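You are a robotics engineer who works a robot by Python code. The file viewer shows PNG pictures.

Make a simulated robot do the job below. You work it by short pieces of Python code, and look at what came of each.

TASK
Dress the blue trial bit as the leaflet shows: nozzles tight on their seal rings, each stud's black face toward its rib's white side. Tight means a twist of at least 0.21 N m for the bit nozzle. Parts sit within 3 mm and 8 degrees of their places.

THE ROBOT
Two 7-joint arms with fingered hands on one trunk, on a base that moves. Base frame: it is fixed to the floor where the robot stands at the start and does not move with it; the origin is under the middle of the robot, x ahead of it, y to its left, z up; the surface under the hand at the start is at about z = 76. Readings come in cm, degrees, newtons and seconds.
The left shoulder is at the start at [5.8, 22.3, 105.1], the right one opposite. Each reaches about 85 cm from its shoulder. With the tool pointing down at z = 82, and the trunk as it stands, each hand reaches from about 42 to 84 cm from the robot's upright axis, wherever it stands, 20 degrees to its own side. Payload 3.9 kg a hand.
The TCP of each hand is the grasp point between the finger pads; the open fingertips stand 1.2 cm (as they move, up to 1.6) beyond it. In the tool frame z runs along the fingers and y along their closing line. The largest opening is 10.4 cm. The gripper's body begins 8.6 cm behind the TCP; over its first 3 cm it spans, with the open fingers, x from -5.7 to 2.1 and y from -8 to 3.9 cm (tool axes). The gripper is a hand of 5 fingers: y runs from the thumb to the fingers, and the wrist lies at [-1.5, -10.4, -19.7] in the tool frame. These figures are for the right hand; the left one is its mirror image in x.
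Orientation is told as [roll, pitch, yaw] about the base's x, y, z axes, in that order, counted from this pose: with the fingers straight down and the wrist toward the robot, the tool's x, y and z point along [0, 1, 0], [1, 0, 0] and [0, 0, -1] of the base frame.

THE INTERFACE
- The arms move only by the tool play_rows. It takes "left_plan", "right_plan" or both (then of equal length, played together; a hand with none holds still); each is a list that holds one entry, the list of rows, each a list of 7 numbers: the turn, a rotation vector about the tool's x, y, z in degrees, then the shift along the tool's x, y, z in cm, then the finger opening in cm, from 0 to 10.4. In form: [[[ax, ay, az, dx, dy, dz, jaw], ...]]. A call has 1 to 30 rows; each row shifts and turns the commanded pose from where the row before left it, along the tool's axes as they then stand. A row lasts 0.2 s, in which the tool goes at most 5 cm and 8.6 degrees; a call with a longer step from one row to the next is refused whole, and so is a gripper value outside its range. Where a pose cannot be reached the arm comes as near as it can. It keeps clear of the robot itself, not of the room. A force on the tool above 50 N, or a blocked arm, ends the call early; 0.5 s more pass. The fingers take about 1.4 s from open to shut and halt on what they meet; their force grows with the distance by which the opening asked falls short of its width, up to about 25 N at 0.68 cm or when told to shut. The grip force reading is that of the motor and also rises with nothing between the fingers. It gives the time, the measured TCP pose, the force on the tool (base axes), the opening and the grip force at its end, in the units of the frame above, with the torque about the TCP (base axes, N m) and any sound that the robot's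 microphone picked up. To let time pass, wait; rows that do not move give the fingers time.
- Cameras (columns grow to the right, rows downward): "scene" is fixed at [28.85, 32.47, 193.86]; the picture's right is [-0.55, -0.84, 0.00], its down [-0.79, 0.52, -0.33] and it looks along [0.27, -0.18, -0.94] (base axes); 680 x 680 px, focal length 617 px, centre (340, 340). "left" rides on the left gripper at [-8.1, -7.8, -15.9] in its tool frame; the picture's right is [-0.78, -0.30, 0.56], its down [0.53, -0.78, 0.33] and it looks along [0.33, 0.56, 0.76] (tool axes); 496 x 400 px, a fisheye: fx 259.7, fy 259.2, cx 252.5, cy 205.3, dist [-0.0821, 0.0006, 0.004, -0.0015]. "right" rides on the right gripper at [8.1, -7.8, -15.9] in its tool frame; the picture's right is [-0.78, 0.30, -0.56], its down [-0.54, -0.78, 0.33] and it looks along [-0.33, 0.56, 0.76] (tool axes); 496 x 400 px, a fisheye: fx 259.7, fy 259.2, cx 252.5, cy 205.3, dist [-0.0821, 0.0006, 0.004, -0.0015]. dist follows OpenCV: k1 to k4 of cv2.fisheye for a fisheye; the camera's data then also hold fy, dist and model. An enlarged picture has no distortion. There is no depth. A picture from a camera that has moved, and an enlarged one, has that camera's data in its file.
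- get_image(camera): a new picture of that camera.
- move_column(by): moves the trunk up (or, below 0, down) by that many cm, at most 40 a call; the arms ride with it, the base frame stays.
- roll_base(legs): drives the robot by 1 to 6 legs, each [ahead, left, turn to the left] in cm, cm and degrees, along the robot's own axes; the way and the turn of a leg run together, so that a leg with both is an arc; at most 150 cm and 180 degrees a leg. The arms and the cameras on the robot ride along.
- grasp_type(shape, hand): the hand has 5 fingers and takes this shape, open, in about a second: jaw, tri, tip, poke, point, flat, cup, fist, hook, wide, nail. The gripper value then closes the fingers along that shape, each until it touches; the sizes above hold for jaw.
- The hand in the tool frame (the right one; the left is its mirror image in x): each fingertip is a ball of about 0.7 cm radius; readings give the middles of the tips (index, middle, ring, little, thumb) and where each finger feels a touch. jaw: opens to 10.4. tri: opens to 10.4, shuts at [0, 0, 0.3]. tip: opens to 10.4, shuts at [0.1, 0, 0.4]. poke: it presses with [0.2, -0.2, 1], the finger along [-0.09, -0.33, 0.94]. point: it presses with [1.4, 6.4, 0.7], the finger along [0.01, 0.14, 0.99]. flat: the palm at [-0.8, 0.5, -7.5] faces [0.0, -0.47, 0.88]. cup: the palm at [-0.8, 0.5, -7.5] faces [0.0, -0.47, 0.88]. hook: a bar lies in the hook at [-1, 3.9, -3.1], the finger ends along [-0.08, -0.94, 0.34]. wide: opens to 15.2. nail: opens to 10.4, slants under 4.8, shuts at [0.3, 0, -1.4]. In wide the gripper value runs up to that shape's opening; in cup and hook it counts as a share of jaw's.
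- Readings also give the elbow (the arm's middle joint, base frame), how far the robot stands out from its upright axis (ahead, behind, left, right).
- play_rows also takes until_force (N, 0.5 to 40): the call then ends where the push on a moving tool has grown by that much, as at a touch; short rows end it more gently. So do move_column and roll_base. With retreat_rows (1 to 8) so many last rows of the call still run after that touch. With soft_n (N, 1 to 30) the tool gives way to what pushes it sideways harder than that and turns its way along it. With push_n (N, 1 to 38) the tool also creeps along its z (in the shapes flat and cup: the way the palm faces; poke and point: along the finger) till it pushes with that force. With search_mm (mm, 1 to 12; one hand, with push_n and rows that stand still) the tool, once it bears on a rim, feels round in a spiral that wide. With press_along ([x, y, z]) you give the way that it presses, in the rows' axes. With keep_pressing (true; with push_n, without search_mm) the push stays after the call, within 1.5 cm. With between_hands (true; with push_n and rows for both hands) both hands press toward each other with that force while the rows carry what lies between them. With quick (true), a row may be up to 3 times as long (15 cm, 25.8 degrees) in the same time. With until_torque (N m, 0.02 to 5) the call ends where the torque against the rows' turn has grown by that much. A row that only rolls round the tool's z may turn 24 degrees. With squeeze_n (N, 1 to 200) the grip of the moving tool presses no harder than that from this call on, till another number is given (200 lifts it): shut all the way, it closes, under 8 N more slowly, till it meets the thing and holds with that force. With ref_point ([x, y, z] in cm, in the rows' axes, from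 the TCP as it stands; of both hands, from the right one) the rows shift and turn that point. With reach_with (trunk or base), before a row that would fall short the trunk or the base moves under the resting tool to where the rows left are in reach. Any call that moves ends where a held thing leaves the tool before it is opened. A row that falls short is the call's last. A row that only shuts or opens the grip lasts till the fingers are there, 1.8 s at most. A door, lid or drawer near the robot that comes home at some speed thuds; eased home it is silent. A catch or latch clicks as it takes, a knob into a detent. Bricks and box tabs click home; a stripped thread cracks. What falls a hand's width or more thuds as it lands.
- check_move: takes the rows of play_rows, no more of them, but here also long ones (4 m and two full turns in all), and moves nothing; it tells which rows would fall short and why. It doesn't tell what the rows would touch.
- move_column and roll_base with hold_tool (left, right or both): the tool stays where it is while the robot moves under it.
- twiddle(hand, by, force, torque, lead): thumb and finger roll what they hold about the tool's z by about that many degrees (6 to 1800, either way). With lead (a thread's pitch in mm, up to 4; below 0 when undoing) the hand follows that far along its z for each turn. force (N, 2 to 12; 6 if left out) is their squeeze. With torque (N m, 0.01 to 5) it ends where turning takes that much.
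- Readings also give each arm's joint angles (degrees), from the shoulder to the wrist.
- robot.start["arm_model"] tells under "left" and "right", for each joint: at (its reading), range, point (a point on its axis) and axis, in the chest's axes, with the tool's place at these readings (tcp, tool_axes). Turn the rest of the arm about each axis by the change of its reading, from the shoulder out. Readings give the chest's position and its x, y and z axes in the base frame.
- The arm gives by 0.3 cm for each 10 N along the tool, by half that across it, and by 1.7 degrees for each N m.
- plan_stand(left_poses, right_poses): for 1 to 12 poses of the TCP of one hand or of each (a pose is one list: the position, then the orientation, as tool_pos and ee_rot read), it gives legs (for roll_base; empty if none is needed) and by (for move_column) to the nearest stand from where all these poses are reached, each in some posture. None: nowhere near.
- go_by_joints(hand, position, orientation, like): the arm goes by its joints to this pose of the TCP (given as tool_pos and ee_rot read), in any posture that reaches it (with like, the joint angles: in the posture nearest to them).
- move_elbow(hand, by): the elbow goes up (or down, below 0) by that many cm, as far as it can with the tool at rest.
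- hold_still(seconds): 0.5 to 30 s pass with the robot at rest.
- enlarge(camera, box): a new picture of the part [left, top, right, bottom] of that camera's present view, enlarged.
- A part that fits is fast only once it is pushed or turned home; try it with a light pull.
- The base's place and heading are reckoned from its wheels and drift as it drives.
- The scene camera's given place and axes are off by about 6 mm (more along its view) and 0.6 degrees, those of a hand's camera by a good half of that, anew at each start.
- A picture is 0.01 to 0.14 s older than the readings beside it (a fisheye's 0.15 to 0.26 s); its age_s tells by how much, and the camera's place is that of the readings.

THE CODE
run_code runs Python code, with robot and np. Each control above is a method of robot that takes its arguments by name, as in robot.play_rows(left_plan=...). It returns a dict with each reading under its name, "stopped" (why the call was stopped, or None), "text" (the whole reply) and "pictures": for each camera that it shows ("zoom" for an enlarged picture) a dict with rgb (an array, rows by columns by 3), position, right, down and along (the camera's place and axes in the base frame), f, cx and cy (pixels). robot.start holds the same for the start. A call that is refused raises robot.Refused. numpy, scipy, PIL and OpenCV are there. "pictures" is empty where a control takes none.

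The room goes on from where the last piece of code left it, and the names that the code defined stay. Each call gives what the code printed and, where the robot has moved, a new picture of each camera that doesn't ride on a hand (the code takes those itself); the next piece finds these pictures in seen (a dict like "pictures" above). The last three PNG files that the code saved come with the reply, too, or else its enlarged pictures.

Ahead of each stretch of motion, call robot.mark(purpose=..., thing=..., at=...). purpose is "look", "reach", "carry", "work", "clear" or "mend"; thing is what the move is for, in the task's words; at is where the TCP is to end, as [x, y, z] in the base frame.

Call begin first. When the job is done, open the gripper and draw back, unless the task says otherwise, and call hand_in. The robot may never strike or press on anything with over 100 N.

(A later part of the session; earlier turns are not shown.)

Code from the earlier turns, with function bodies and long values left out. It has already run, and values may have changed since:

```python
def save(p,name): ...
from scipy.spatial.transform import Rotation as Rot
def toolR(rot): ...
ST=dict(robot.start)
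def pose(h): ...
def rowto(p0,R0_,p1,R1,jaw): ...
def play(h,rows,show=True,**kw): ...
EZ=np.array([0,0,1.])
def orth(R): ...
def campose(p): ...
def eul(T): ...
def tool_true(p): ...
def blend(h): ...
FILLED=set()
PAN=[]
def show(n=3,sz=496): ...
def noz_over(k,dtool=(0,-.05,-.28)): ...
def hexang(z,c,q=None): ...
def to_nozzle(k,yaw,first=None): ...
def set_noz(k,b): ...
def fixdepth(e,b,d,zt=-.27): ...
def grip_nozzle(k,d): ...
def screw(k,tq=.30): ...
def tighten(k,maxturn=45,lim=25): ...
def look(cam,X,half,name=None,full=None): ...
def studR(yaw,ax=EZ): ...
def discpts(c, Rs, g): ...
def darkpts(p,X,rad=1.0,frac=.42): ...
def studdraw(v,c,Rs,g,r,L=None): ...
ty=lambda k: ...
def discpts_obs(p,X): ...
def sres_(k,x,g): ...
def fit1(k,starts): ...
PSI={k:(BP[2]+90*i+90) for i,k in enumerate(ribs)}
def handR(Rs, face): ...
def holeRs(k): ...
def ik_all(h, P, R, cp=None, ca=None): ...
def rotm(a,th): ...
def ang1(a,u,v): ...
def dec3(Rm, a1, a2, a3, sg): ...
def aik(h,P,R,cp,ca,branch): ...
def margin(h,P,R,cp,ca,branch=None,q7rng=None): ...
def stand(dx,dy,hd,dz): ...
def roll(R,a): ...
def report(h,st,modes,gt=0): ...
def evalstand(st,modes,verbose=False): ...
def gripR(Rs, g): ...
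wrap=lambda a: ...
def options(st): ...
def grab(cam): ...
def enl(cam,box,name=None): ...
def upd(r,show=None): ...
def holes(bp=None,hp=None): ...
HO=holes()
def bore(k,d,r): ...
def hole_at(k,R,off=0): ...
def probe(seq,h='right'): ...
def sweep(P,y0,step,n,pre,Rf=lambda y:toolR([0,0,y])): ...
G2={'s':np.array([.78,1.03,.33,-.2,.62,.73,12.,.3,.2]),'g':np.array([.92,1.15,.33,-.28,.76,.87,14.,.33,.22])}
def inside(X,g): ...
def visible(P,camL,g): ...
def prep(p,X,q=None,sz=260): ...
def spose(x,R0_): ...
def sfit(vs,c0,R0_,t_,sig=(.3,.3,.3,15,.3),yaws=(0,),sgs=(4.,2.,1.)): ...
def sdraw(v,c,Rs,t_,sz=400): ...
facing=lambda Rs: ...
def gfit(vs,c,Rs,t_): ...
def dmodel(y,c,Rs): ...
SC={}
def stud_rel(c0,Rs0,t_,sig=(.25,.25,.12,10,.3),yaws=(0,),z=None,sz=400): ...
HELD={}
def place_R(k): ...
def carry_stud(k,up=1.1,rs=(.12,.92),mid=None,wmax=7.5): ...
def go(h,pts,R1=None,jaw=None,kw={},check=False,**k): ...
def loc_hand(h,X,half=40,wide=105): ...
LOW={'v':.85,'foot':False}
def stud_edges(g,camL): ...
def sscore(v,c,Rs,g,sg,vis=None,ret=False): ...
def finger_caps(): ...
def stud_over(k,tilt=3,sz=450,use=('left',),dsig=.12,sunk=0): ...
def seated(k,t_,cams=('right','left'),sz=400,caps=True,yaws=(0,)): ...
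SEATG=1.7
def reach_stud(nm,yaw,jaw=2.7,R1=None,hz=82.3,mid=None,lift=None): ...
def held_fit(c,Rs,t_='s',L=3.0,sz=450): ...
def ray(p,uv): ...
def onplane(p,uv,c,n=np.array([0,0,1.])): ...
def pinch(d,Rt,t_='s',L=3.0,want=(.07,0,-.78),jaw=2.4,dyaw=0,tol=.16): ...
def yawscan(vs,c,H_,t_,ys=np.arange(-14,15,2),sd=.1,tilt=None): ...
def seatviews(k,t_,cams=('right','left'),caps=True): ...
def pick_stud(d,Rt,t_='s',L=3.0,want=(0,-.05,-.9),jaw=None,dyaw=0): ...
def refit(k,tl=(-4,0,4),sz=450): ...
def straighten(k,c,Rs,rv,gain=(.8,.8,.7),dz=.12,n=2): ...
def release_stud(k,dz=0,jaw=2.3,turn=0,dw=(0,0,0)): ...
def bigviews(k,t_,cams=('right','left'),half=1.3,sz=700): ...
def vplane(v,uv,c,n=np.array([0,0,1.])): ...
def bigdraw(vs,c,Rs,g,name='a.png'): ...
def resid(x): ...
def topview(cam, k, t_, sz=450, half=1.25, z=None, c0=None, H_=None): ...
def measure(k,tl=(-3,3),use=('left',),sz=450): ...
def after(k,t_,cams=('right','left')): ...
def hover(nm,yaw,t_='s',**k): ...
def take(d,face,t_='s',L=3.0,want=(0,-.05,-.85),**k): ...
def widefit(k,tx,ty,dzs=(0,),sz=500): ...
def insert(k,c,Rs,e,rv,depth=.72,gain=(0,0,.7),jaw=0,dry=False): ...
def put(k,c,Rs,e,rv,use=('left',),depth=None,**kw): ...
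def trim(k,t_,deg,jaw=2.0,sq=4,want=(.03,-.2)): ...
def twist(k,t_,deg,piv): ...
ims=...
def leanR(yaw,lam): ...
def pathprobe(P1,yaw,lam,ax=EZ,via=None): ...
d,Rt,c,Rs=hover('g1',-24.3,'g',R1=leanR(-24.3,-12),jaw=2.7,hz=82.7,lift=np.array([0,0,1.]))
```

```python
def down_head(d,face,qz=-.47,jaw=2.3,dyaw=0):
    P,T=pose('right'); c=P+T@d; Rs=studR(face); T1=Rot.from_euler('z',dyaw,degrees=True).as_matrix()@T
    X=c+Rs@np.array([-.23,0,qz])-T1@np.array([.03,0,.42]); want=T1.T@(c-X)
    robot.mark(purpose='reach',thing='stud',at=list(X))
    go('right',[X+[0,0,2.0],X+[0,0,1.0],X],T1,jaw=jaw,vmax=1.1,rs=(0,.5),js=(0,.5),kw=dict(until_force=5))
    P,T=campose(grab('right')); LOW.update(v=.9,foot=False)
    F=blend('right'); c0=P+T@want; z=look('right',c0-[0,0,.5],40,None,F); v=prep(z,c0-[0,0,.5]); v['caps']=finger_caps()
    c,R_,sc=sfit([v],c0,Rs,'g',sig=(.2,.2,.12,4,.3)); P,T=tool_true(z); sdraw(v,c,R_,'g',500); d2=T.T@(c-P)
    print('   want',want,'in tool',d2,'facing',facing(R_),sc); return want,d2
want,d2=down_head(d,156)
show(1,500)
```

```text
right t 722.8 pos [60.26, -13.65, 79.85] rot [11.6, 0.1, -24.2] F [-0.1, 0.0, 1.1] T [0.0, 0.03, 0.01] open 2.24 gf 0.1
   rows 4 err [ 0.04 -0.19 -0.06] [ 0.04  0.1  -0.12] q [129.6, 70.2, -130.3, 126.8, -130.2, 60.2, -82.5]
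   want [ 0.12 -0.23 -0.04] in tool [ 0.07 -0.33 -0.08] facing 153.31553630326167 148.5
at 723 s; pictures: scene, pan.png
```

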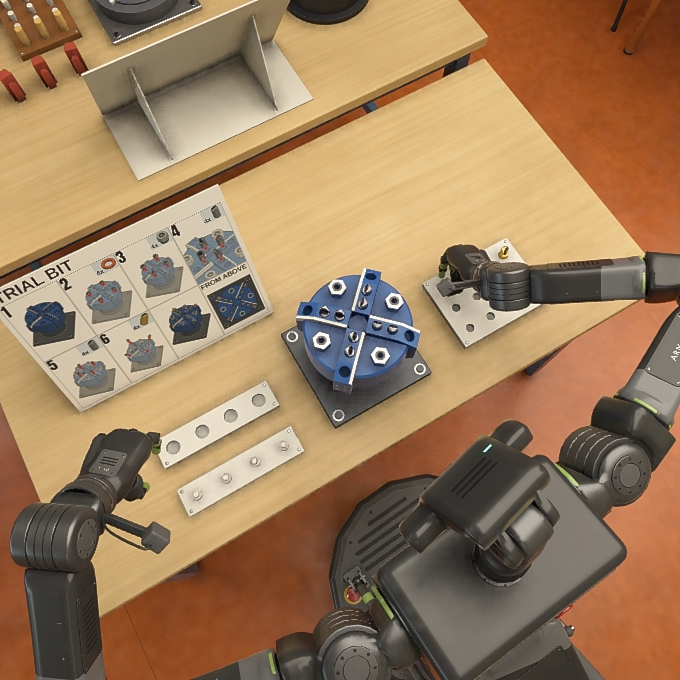

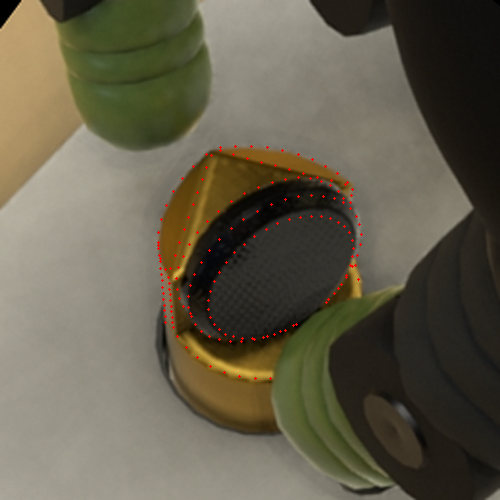

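```python
play('right',[[0,0,0,0,0,0,0]],squeeze_n=6)
tc=ST['right_touch']; print(tc)
P,T=pose('right'); HELD.update(d=(want+d2)/2,R=T.T@studR(156),t='g',L=3.1)
def inhand(L=None,tl=(-4,0,4),sz=600):
    P,T=campose(grab('right')); c0=P+T@HELD['d']; R0_=T@HELD['R']; X=c0-R0_[:,2]*1.3; F=blend('right'); z=look('right',X,46,None,F); v=prep(z,X); v['caps']=finger_caps(); t_=HELD['t']
    LOW.update(v=HELD['L']-G2[t_][1],foot=True); res=[]
    for b in tl:
        R1=R0_@Rot.from_rotvec(np.radians([0,b,0])).as_matrix(); c,Rs,_=sfit([v],c0-R0_[:,2]*.5+R1[:,2]*.5,R1,t_,sig=(.1,.1,.1,5,3)); res.append((sscore(v,c,Rs,G2[t_],1.),c,Rs))
    sc,c,Rs=max(res,key=lambda o:o[0]); P,T=tool_true(z); sdraw(v,c,Rs,t_,sz)
    print('   in tool',T.T@(c-P),'rot vs held',np.degrees(Rot.from_matrix(R0_.T@Rs).as_rotvec()),round(sc)); inhand.v=v; return T.T@(c-P),T.T@Rs
if tc[0] is not None and tc[4] is not None and 1.1<tc[0][1]-tc[4][1]<1.75:
    robot.mark(purpose='carry',thing='stud',at=list(HO['W3'][0]+HO['W3'][1]*1.5))
    go('right',[P+[0,0,2.5]],vmax=.9)
    inhand()
else: PAN.append(look('right',P,40)['rgb'])
show(1,600)
```

```text
right t 723.9 pos [60.21, -13.6, 79.96] rot [11.6, 0.0, -24.1] F [0.3, -1.0, 1.2] T [-0.01, 0.01, -0.02] open 0.76 gf 6.0
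    right_mean force: [0.23, 0.11, 0.2] | right_touch: [[0.0, 0.6, 0.45], -, -, -, [0.02, -0.68, 0.4]]
[[0.0, 0.6, 0.45], None, None, None, [0.02, -0.68, 0.4]]
right t 725.3 pos [60.23, -13.53, 82.22] rot [11.6, 0.0, -24.1] F [-0.1, 0.5, -1.4] T [0.02, -0.01, -0.04] open 0.86 gf 6.2
    right_touch: [[0.08, 0.5, 0.37], -, -, -, [-0.03, -0.78, 0.42]]
   rows 4 err [ 0.02  0.07 -0.24] [0. 0. 0.] q [132.5, 70.9, -128.3, 127.2, -125.6, 62.6, -85.7]
   in tool [ 0.02 -0.37 -0.09] rot vs held [-1.43 -0.68 -5.57] 123
at 725 s; pictures: scene, pan.png
```

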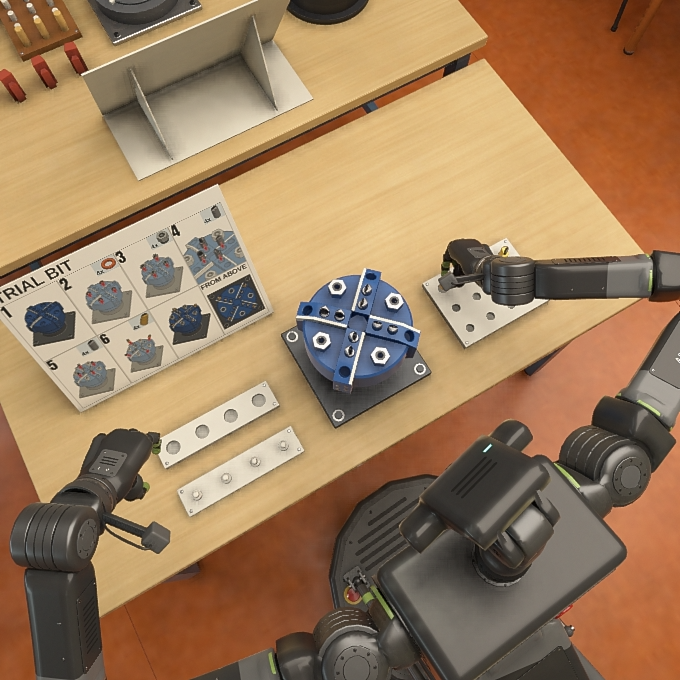

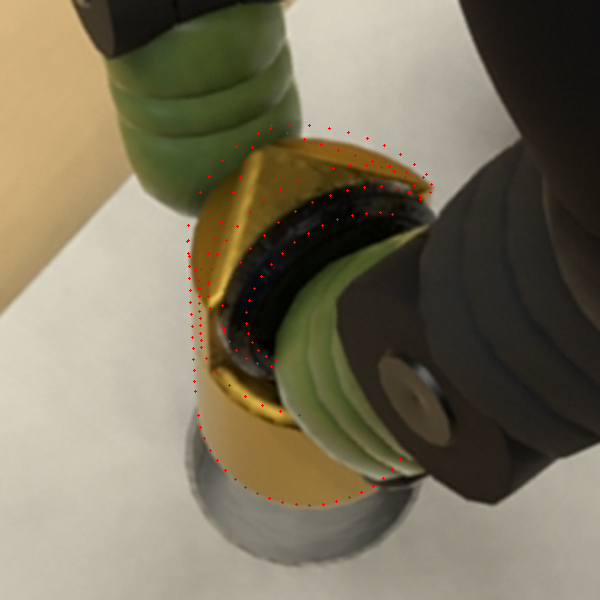

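```python
v=inhand.v; P,T=campose(grab('right')); 
for L in (2.6,2.75,2.9,3.05):
    LOW.update(v=L-G2['g'][1],foot=True); res=[]
    for dy in (0,-.1):
      for b in (-4,0,4):
        R0_=T@HELD['R']; R1=R0_@Rot.from_rotvec(np.radians([0,b,0])).as_matrix(); c0=P+T@(HELD['d']+[0,dy-.05,0.03])
        c,Rs,_=sfit([v],c0,R1,'g',sig=(.1,.1,.1,4,3),sgs=(2.,1.)); res.append((sscore(v,c,Rs,G2['g'],1.),c,Rs))
    sc,c,Rs=max(res,key=lambda o:o[0]); print(L,round(sc),T.T@(c-P),np.degrees(Rot.from_matrix(R0_.T@Rs).as_rotvec())); sdraw(v,c,Rs,'g',450)
show(4,450)
```

```text
2.6 133 [ 0.07 -0.41 -0.08] [-0.96 -5.71 -2.94]
2.75 140 [ 0.06 -0.46 -0.09] [-2.29 -2.43 -0.85]
2.9 138 [ 0.06 -0.49 -0.05] [-0.99  0.83 -1.87]
3.05 136 [ 0.08 -0.5  -0.07] [-0.46  0.89 -2.05]
at 725 s; pictures: pan.png
```

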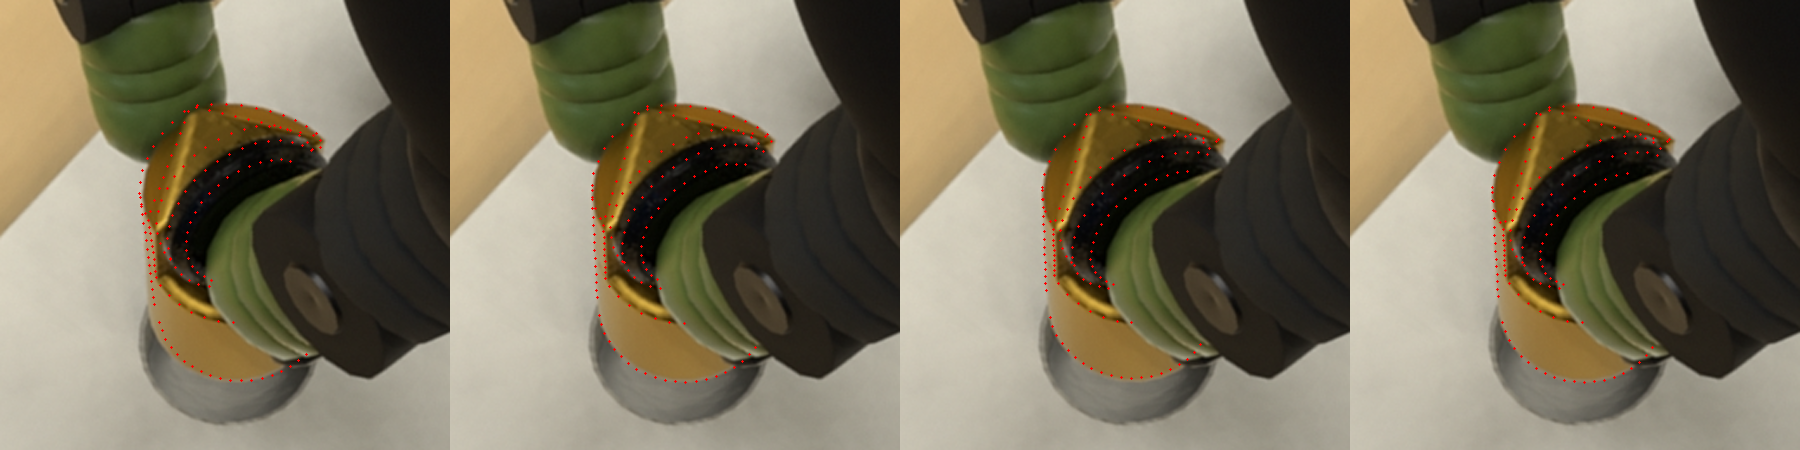

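```python
def carry_gold(k,up=1.0,rs=(.12,.92),wmax=7.5,turn=None,first=3):
    P,T=pose('right'); H_=holeRs(k); R1=place_R(k); ax=HO[k][1]; X=HO[k][0]+ax*(HELD['L']+up)-R1@HELD['d']
    robot.mark(purpose='carry',thing='stud',at=list(X-ax*(up+1.4)))
    S0=T@HELD['R']; f0=facing(S0); y0=eul(T)[2]; y0=y0-360 if y0>90 else y0; y1=eul(R1)[2]; y1=y1-360 if y1>90 else y1
    df=(PSI[k[0]]-f0+180)%360-180; df+=360*np.round(((y1-y0)-df)/360)
    A0=Rot.from_matrix(S0@studR(f0).T).as_rotvec(); A1=Rot.from_matrix(H_@studR(PSI[k[0]]).T).as_rotvec()
    Rf=lambda u:Rot.from_rotvec(A0*(1-u)+A1*u**2.5).as_matrix()@studR(f0+df*u)@HELD['R'].T
    print('turn',df,'end',eul(R1),X)
    pts=[P+[0,0,first],P+[0,0,first+7],[P[0],min(P[1]+8,-13),100.5],[(P[0]+X[0])/2,(X[1]-11)/2,105]]
    if k in('W3','S3'): pts.append(np.r_[X[0]-.5,X[1]-4,105])
    go('right',pts+[X+ax*5,X+ax*2.5,X],Rf,check=True,rs=rs,wmax=wmax)
HELD['d']=np.array([.07,-.43,-.06])
carry_gold('W3',up=1.1,first=2)
c,Rs,e,rv=measure('W3')
```

```text
turn -24.81291186135431 end [-13.4   -0.04 -48.86] [66.74 16.07 97.99]
right t 730.7 pos [66.92, 15.94, 98.04] rot [-13.4, 0.2, -49.1] F [-0.3, -0.3, -1.1] T [0.03, -0.01, 0.01] open 0.71 gf 5.6
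    right_touch: [[-0.02, 0.53, 0.47], -, -, -, [0.01, -0.7, 0.42]]
   rows 21 err [ 0.01 -0.17  0.05] [ 0.18  0.16 -0.24] q [126.3, -5.8, -100.9, 59.9, -94.1, 114.8, -79.3]
   loc [ 0.05  0.16  0.02 -0.06  0.01  0.05] n [54, 15] 47 res 0.42
   TCP [66.93 15.91 98.06] [-13.33   0.21 -49.08] stud in tool [ 0.01 -0.38  0.02] scores [244. 247. 243. 234. 240.] 
   foot in hole axes [-0.14 -0.15  1.1 ] top [-0.3   0.03  4.19] rot [-3.47 -2.84  2.52]
at 731 s; pictures: scene, pan.png
```

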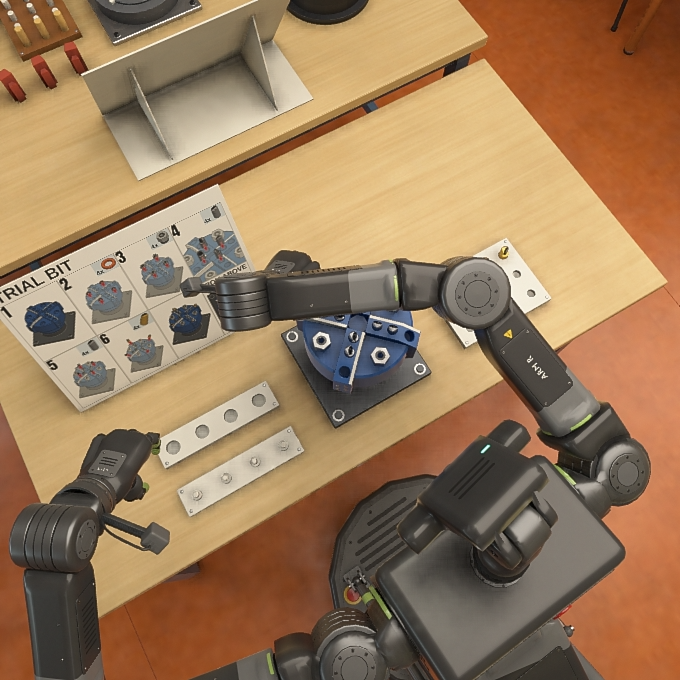

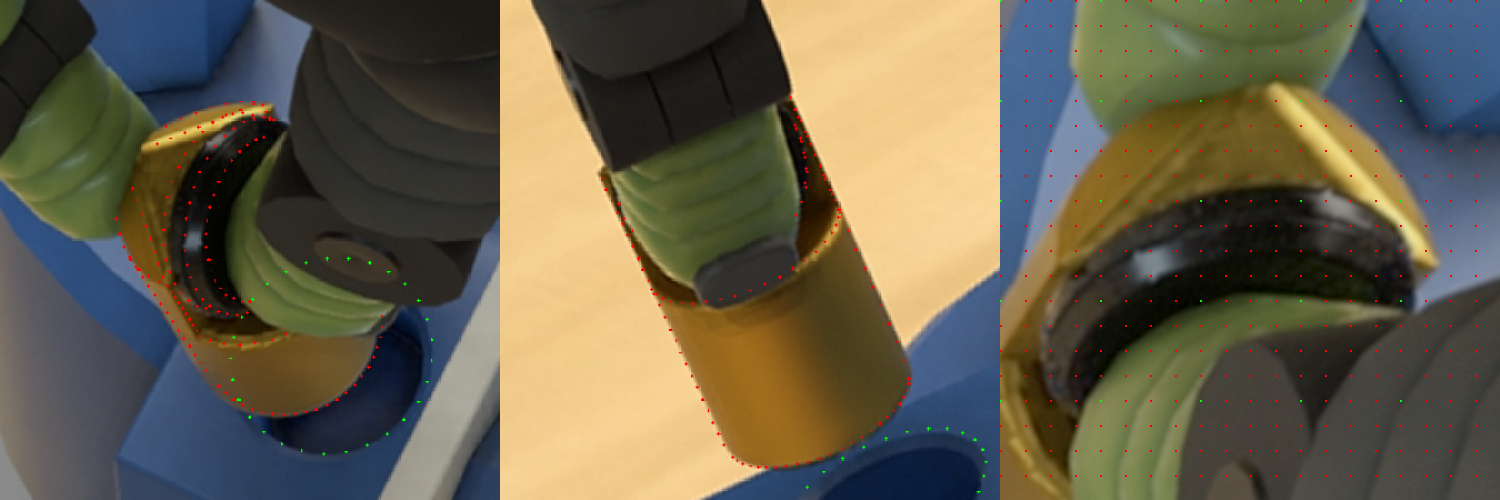

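```python
c,Rs,e,rv=put('W3',c,Rs,e,rv,gain=(.85,.7,.2),depth=1.1)
```

```text
right t 733.0 pos [66.13, 15.51, 96.11] rot [-16.3, -2.0, -48.6] F [0.1, -0.7, -0.7] T [-0.02, 0.01, -0.04] open 0.74 gf 6.2
    right_touch: [[0.13, 0.59, 0.57], -, -, -, [0.12, -0.65, 0.39]]
depth asked 1.1
   loc [ 0.03  0.    0.02  0.04 -0.01  0.04] n [26, 0] 20 res 0.39
   TCP [65.96 15.48 96.05] [-16.34  -1.94 -48.67] stud in tool [ 0.12 -0.54 -0.03] scores [173. 157. 170. 161. 170.] 
   foot in hole axes [ 0.18 -0.   -1.1 ] top [ 0.18 -0.    2.  ] rot [-0.01  0.03 -1.22]
at 733 s; pictures: scene, pan.png
```

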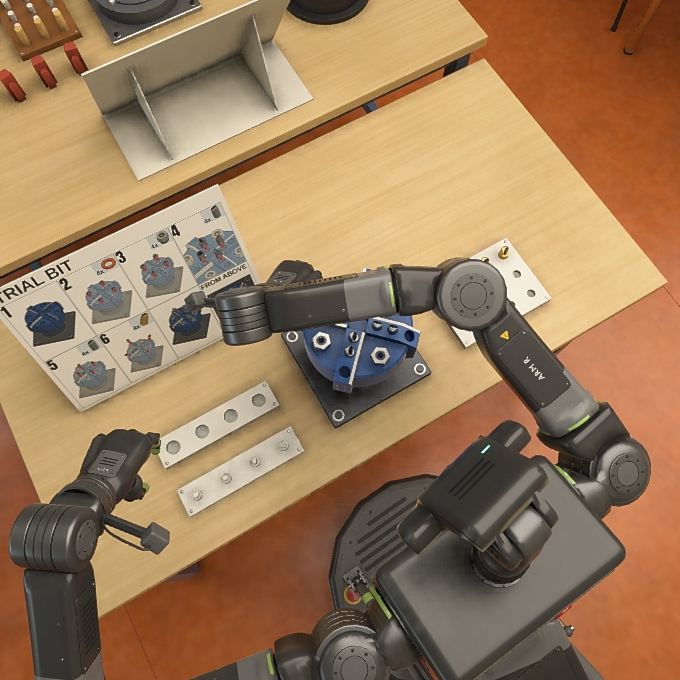

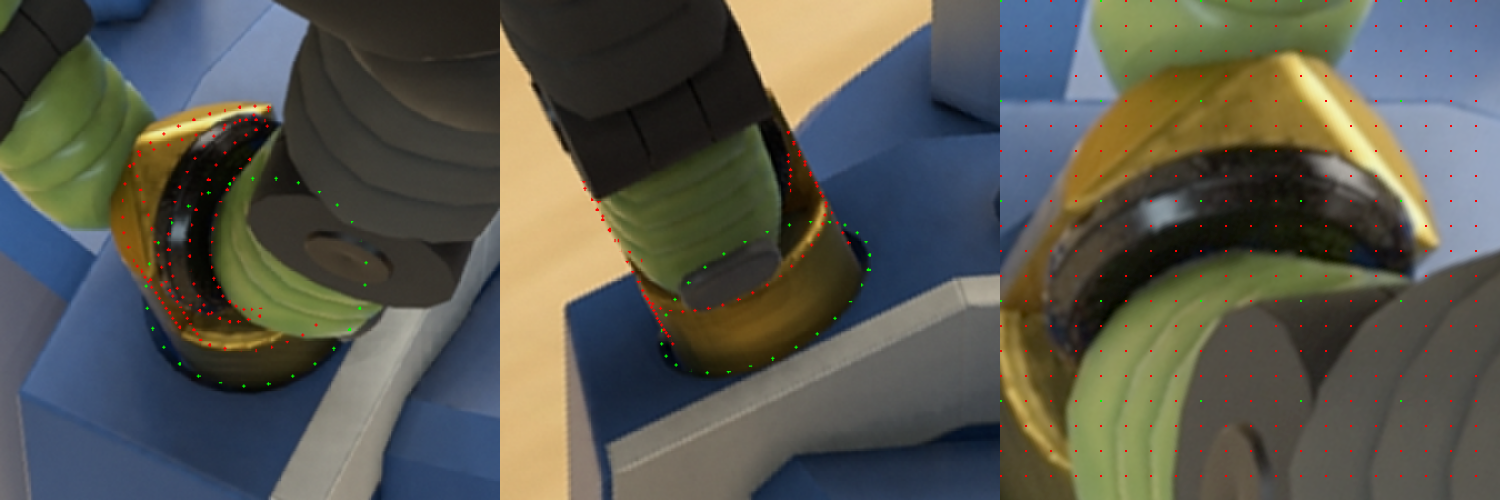

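```python
H_=holeRs('W3'); cc=HO['W3'][0]+H_@[.03,0,2.0]
z=loc_hand('right',cc,24)
save(topview('right',None,'g',900,z=z,c0=cc,H_=H_),'a.png')
```

```text
loc [ 0.02  0.02  0.03  0.05 -0.    0.04] n [26, 0] 17 res 0.42
at 733 s; pictures: a.png
```

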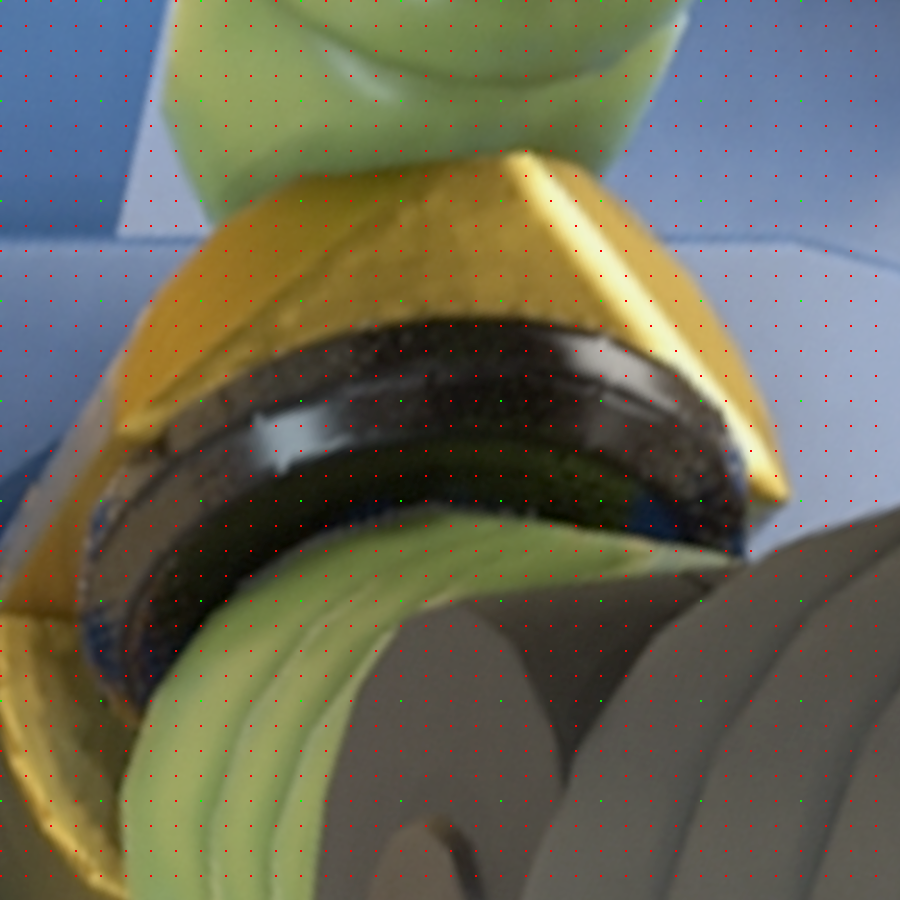

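```python
def home(k,turn,dz,force=2.5,dw=(0,0,0)):
    H_=holeRs(k); ax=H_[:,2]; P,T=pose('right'); m=HO[k][0]+ax*((P-HO[k][0])@ax); rows=[]; p,R=P,T; n=max(3,int(np.ceil(dz/.12)))
    robot.mark(purpose='work',thing='stud',at=list(P-ax*dz))
    for i in range(1,n+1):
        u=min(1,i/2); dR=Rot.from_rotvec(ax*np.radians(turn*u)).as_matrix(); pn=m+dR@(P-m)-ax*dz*i/n+H_@np.array(dw)*u
        rows.append([float(x) for x in rowto(p,R,pn,dR@T,0)]); p,R=pn,dR@T
    play('right',rows,until_force=force); print('went',(P-pose('right')[0])@ax)
def gview(k,top=None,sz=600):
    global SEATG
    if top: 
        s0=SEATG; SEATG=top
    e,rv=seated(k,'g',sz=sz); H_=holeRs(k); cc=HO[k][0]+H_@np.array([0,0,e[2]])
    PAN.append(topview('right',None,'g',sz,c0=cc,H_=H_)); show(3,sz)
    if top: SEATG=s0
    return e,rv
home('W3',5.5,.62)
gview('W3',1.5)
```

```text
STOPPED: stopped in row 6 (right hand): the force on the tool changed by as much as was asked; the commanded pose now lies on the row's line, as far along as the tool got
right t 734.9 pos [66.04, 15.46, 95.81] rot [-16.0, 0.5, -43.7] F [1.3, 0.5, 0.2] T [-0.01, -0.02, 0.0] open 0.68 gf 6.0
    right_touch: [[0.16, 0.54, 0.47], -, -, -, [0.04, -0.66, 0.4]]
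went 0.26019804833523147
   loc [ 0.09  0.07  0.02  0.09 -0.14 -0.04] n [32, 0] 19 res 0.48
    W3 top in hole axes [0.01 0.   1.51] rot [-0.74  0.27 -2.52] [93, 64]
   loc [ 0.19  0.1   0.03  0.1  -0.19 -0.01] n [33, 1] 21 res 0.55
at 735 s; pictures: scene, pan.png
```

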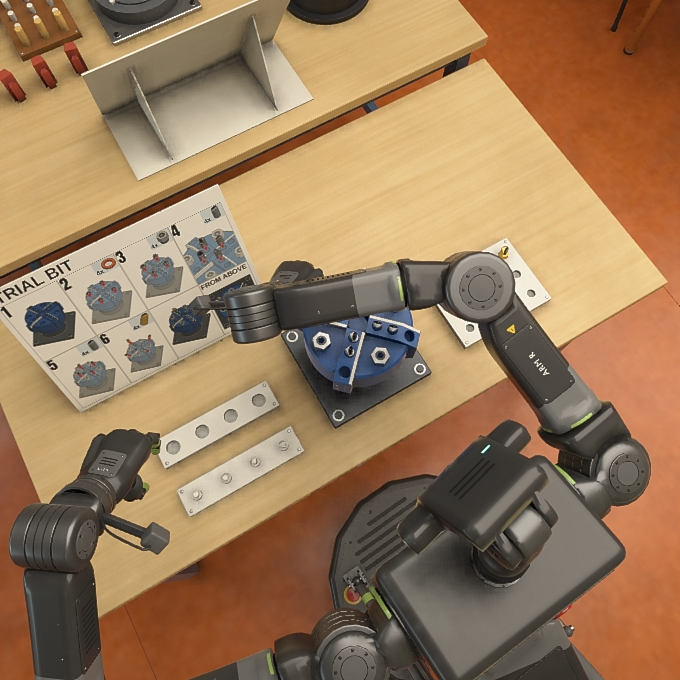

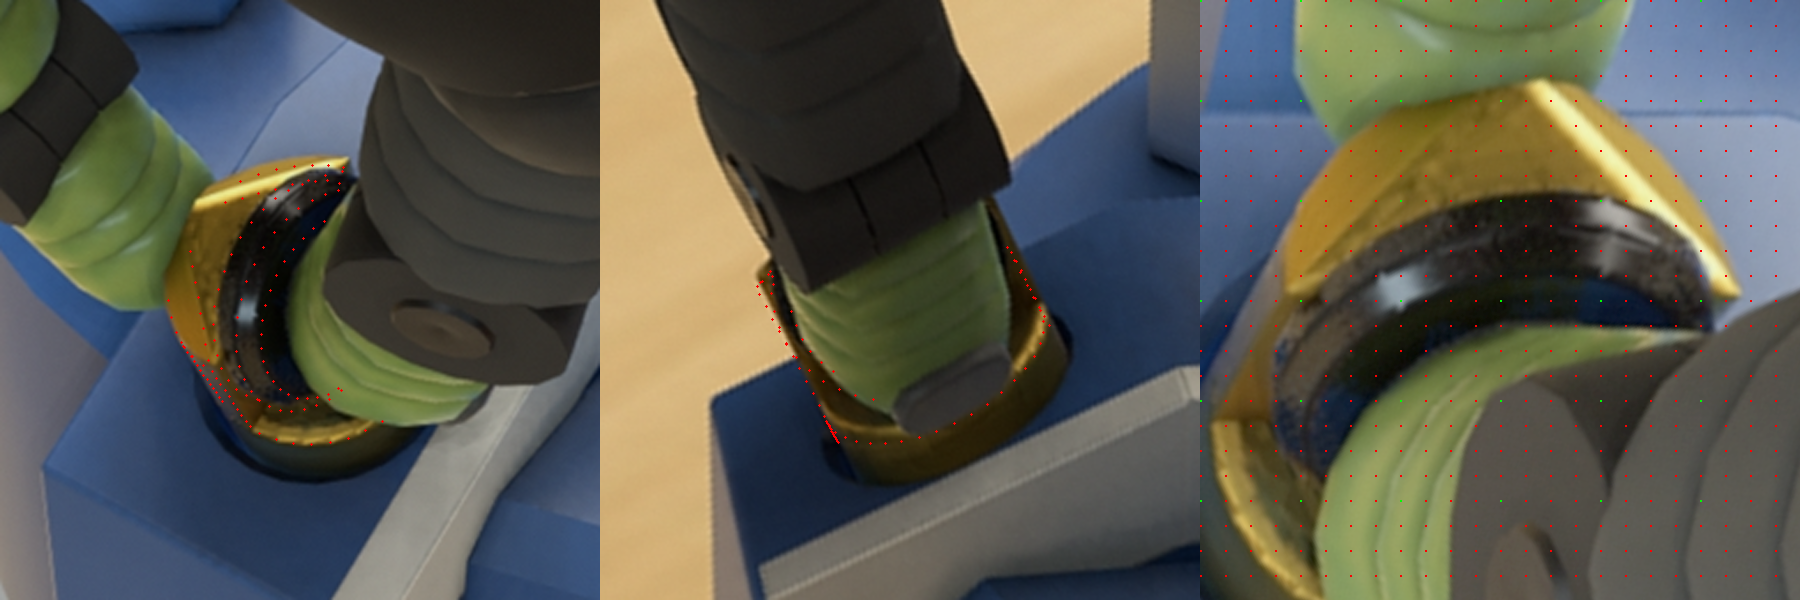

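```python
SEATG=1.6
def letgo(k,jaw=2.2):
    robot.mark(purpose='clear',thing='stud',at=list(pose('right')[0]))
    play('right',[[0,0,0,0,0,0,j] for j in (1.0,1.6,jaw)]); FILLED.add(k)
letgo('W3')
gview('W3')
```

```text
right t 737.4 pos [66.08, 15.45, 95.81] rot [-16.2, 0.5, -43.8] F [0.5, 0.1, -0.9] T [0.04, -0.03, -0.01] open 2.29 gf 0.0
    right_mean force: [0.36, -0.08, -0.08]
   loc [ 0.03  0.05  0.02  0.07 -0.01  0.01] n [29, 0] 12 res 0.49
    W3 top in hole axes [ 0.05 -0.1   1.7 ] rot [ 0.61 -0.29 10.22] [129, 58]
   loc [ 0.03  0.06  0.02  0.08 -0.    0.01] n [28, 0] 13 res 0.36
at 737 s; pictures: scene, pan.png
```

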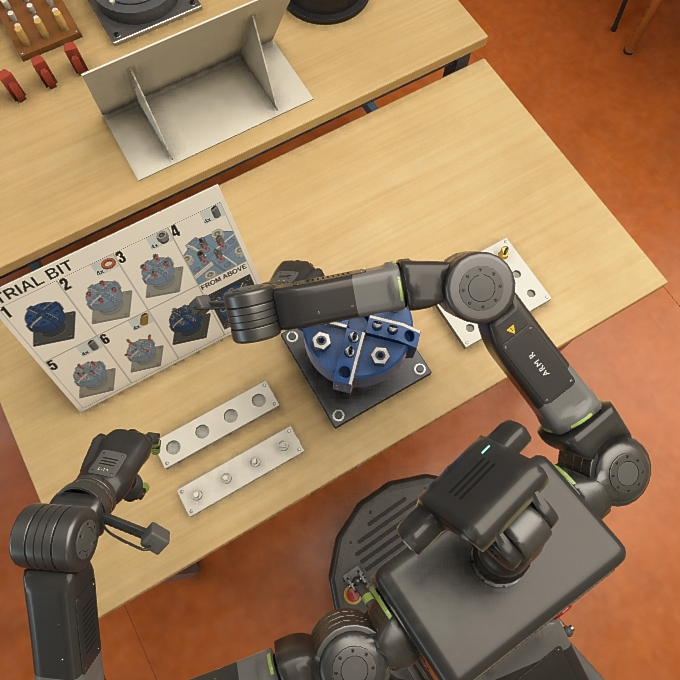

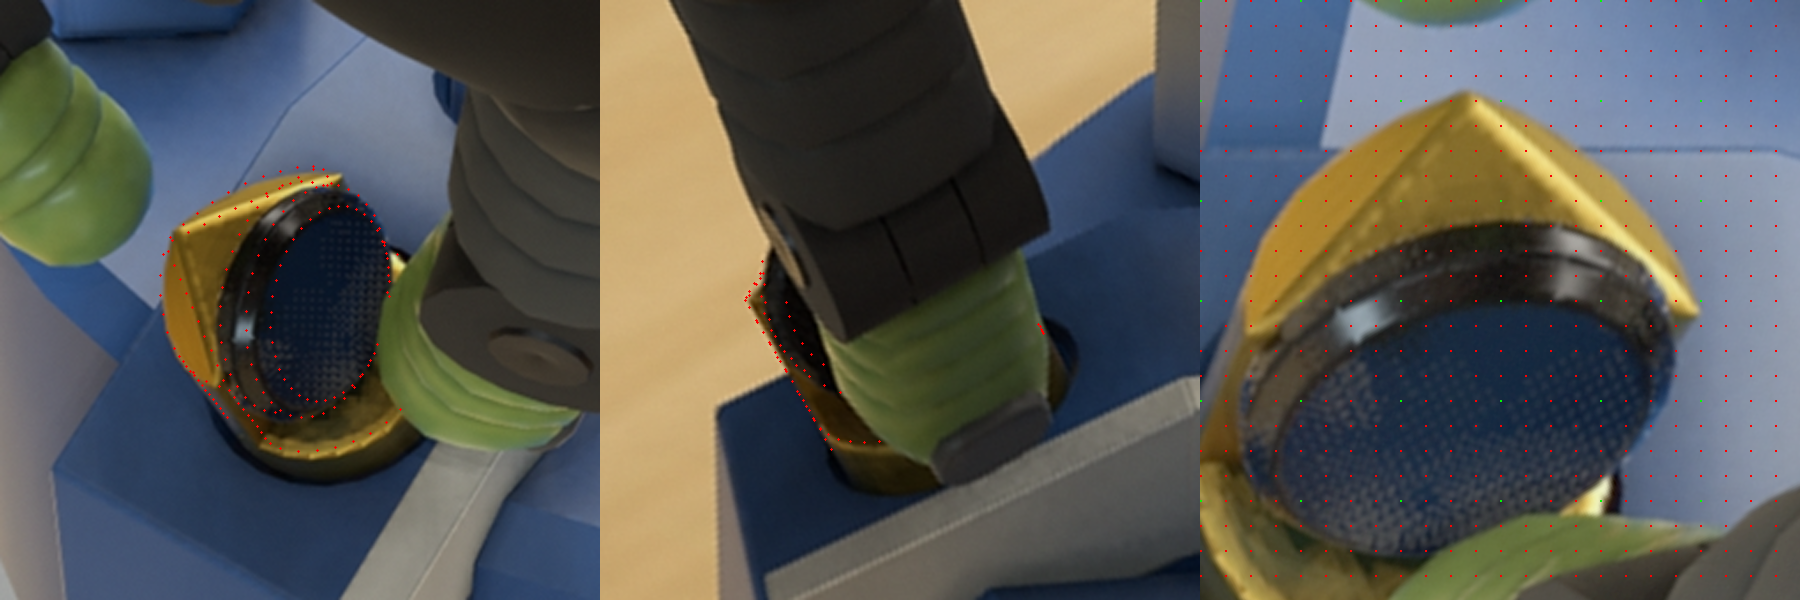

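```python
d,Rt,c,Rs=hover('g3',-173.7,'g',R1=leanR(-173.7,8),jaw=2.7,hz=82.7,lift=np.array([.1,.09,1.]))
PAN.append(topview('scene','W3','g',500))
show(3,500)
seated('W3','g',cams=('scene',),caps=False); PAN.clear()
```

```text
right t 744.3 pos [59.6, -23.41, 83.39] rot [-7.9, -0.1, -173.3] F [-0.5, 0.0, -0.6] T [0.02, 0.02, -0.02] open 2.69 gf 0.2
right t 744.9 pos [59.65, -23.42, 82.78] rot [-7.9, -0.1, -173.3] F [0.4, 0.0, -0.2] T [0.03, 0.0, 0.0] open 2.69 gf 0.1
   rows 32 err [ 0.17 -0.05  0.08] [-0.11  0.09  0.4 ] q [125.0, 43.8, -134.5, 66.5, -52.6, 109.1, 2.6]
   stud [ 59.35 -23.42  79.96] facing 185.4 axis [0. 0. 1.] score 125.5 in tool [0.41 0.05 2.82]
    W3 top in hole axes [ 0.02 -0.06  1.63] rot [ 1.65 -1.64  4.99] [139]
at 745 s; pictures: scene, pan.png
```

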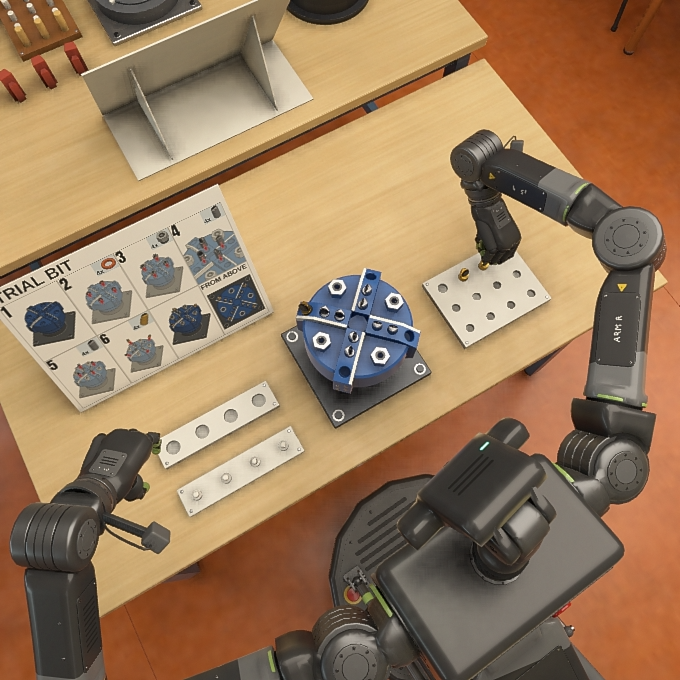

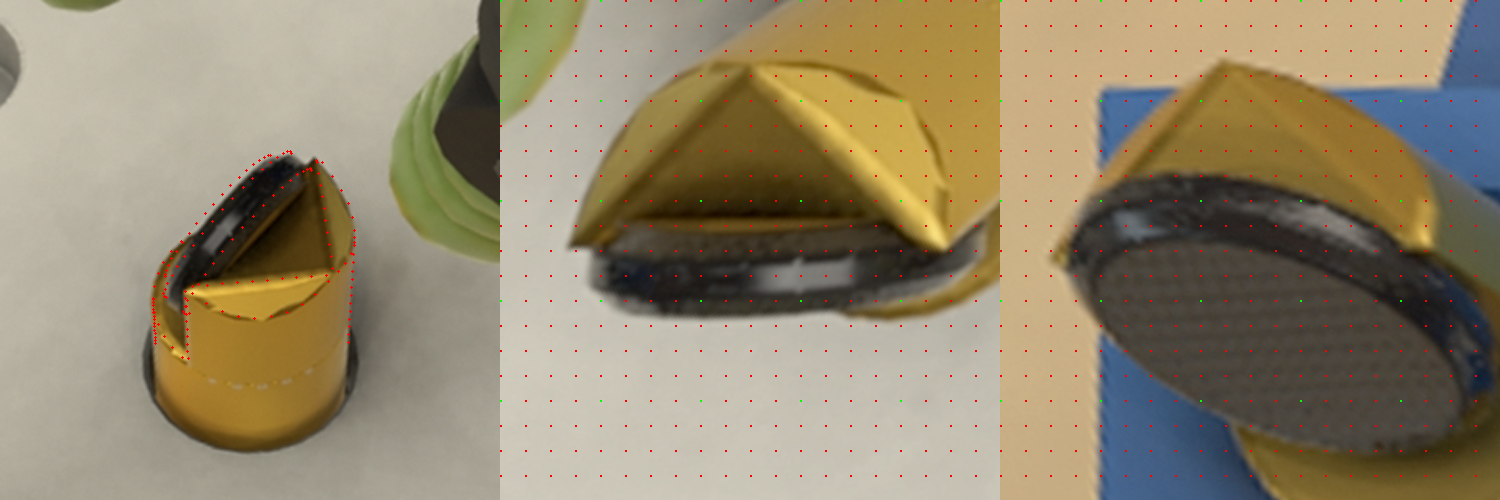

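```python
def take_head(d,face,qz=-.5,dyaw=0):
    want,d2=down_head(d,face,qz=qz,dyaw=dyaw); er=d2-want
    if np.abs(er).max()>.28 or ST['stopped']: print('NOT closing',er); return False
    rows=[[0,0,0,0,0,0,0]]
    if abs(er[0])>.15: rows=[[0,0,0,float(er[0]),0,0,2.0]]+rows; d2=d2-[er[0],0,0]
    play('right',rows,squeeze_n=6); tc=ST['right_touch']; P,T=pose('right')
    ok=tc[0] is not None and tc[4] is not None and 1.1<tc[0][1]-tc[4][1]<1.75
    HELD.update(d=np.array([d2[0],(want[1]+d2[1])/2,(want[2]+d2[2])/2]),R=T.T@studR(face),t='g',L=3.1); print('ok',ok,HELD['d']); return ok
ok=take_head(d,185.4)
P,T=pose('right'); PAN.append(look('right',P,40)['rgb']); show(2,500)
```

```text
right t 746.5 pos [59.77, -23.4, 80.0] rot [-7.9, -0.1, -173.3] F [-1.1, -0.3, 0.7] T [0.02, 0.04, 0.01] open 2.19 gf 0.1
   rows 4 err [-0.02  0.02  0.14] [ 0.02 -0.   -0.  ] q [121.4, 43.5, -134.2, 65.8, -53.4, 106.1, 2.1]
   want [-0.04  0.23 -0.07] in tool [-0.12  0.29 -0.07] facing 185.27345492404373 129.9
right t 747.8 pos [59.74, -23.4, 80.01] rot [-7.9, -0.1, -173.3] F [-1.4, 0.4, 0.9] T [-0.02, 0.02, 0.01] open 0.92 gf 5.8
    right_mean force: [-0.51, -0.12, 0.16] | right_touch: [[0.07, 0.73, 0.44], -, -, -, [0.1, -0.64, 0.3]]
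ok True [-0.12  0.26 -0.07]
at 748 s; pictures: scene, pan.png
```

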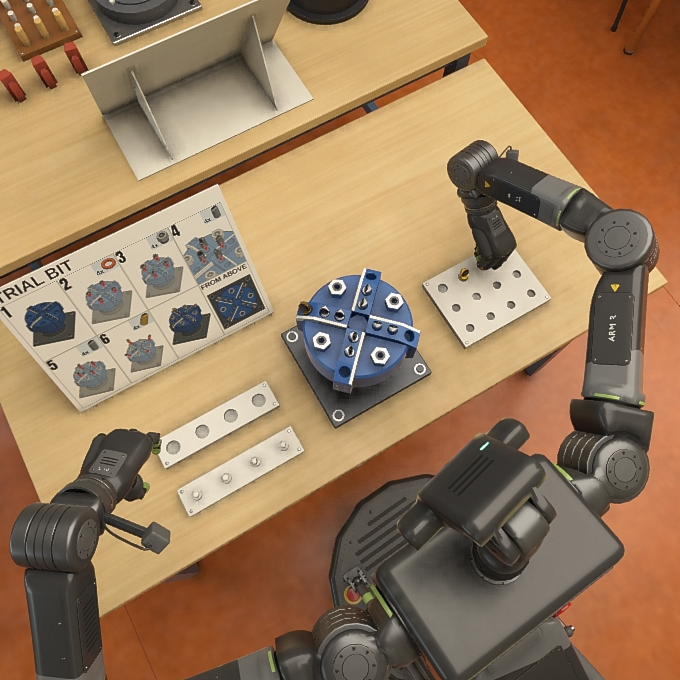

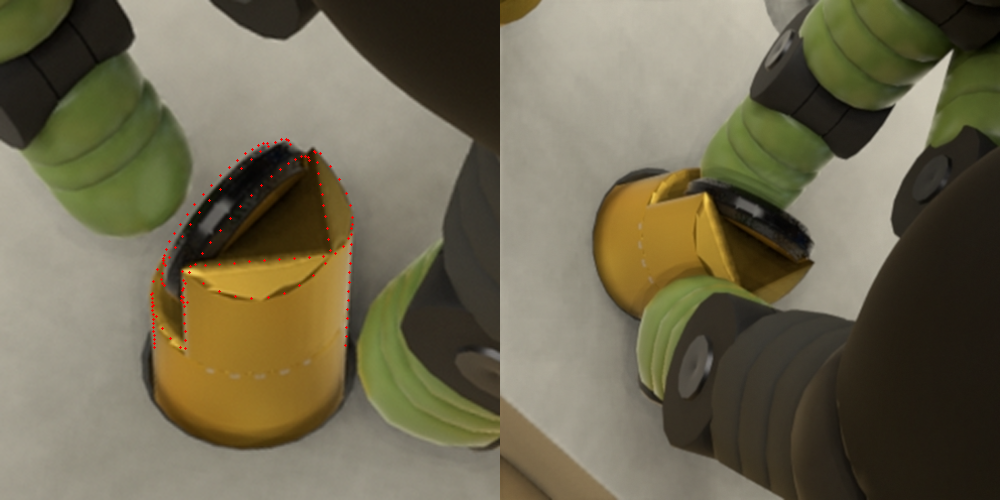

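```python
def lift_check(k):
    P,T=pose('right'); robot.mark(purpose='carry',thing='stud',at=list(HO[k][0]+HO[k][1]*1.5))
    go('right',[P+[0,0,2.4]],vmax=.9); d_,R_=inhand(); tc=ST['right_touch']
    return abs(d_[2]-HELD['d'][2])<.15 and tc[0] is not None and tc[4] is not None and 1.1<tc[0][1]-tc[4][1]<1.75 and ST['right_gf']>3 if 'right_gf' in ST else abs(d_[2]-HELD['d'][2])<.15 and tc[0] is not None and tc[4] is not None and 1.1<tc[0][1]-tc[4][1]<1.75
ok=lift_check('E3'); print(ok); show(1,600)
```

```text
right t 749.1 pos [59.88, -23.46, 82.31] rot [-7.8, -0.2, -173.7] F [0.2, -0.3, -1.1] T [0.0, -0.02, -0.02] open 0.89 gf 6.0
    right_touch: [[0.15, 0.63, 0.48], -, -, -, [0.02, -0.65, 0.27]]
   rows 4 err [ 0.14 -0.06 -0.1 ] [-0.11  0.09 -0.4 ] q [123.8, 43.8, -133.6, 65.9, -53.0, 108.9, 3.0]
   in tool [-0.1   0.21 -0.07] rot vs held [0.84 2.21 2.1 ] 133
True
at 749 s; pictures: scene, pan.png
```

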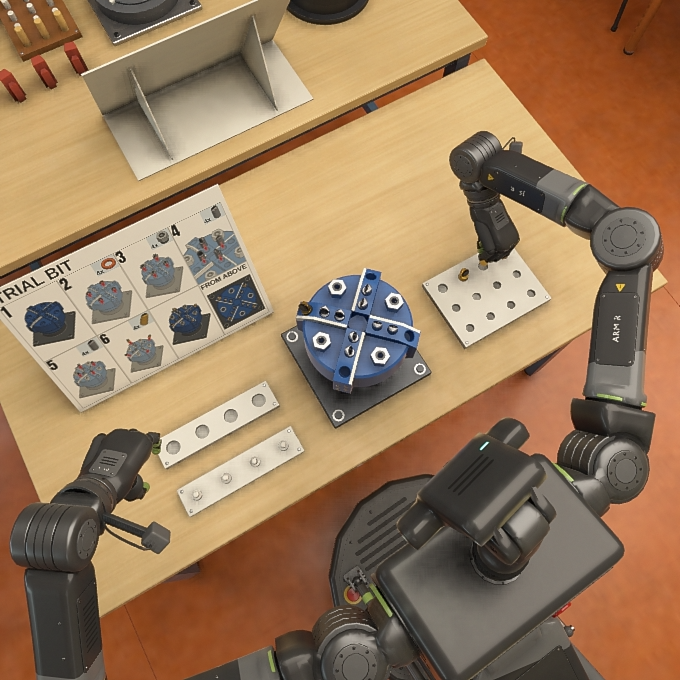

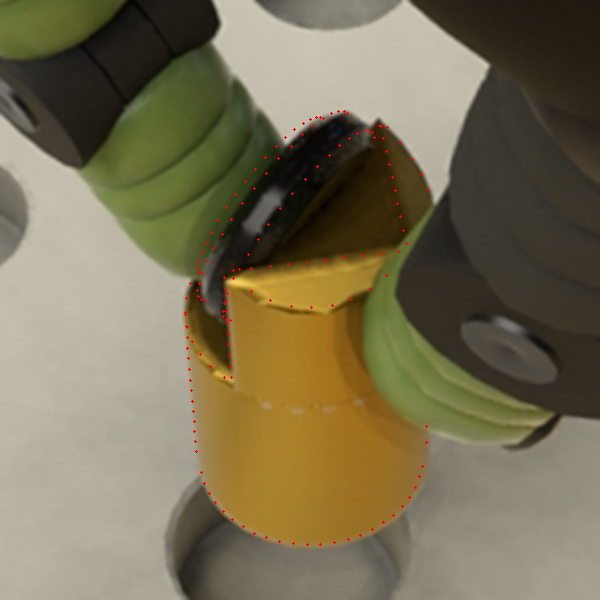

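```python
HELD['d']=np.array([-.1,.22,-.06])
carry_gold('E3',up=.9,first=2)
c,Rs,e,rv=measure('E3')
```

```text
turn 126.24333704606397 end [ 17.09  -0.64 -47.64] [50.17  2.42 97.82]
right t 756.2 pos [50.24, 2.41, 98.35] rot [17.1, -0.7, -47.4] F [0.8, 0.0, -0.8] T [-0.03, 0.02, 0.0] open 0.88 gf 6.2
    right_touch: [[0.05, 0.55, 0.49], -, -, -, [0.02, -0.75, 0.22]]
right t 756.9 pos [50.19, 2.46, 97.92] rot [17.0, -0.7, -47.4] F [0.7, 0.5, -0.3] T [0.03, 0.01, -0.01] open 0.89 gf 5.7
    right_touch: [[0.11, 0.7, 0.58], -, -, -, [-0.03, -0.69, 0.31]]
   rows 32 err [-0.15 -0.    0.1 ] [-0.11  0.03  0.23] q [152.6, 36.8, -105.8, 137.6, -86.1, 93.7, -33.8]
   loc [-0.11  0.29  0.04  0.1   0.    0.05] n [77, 8] 82 res 0.33
   TCP [50.22  2.4  97.76] [ 17.42  -0.69 -47.21] stud in tool [-0.06  0.22 -0.04] scores [231. 222. 231. 219. 230.] 
   foot in hole axes [-0.2  -0.11  0.82] top [0.05 0.04 3.91] rot [-2.53  4.84  2.39]
at 757 s; pictures: scene, pan.png
```

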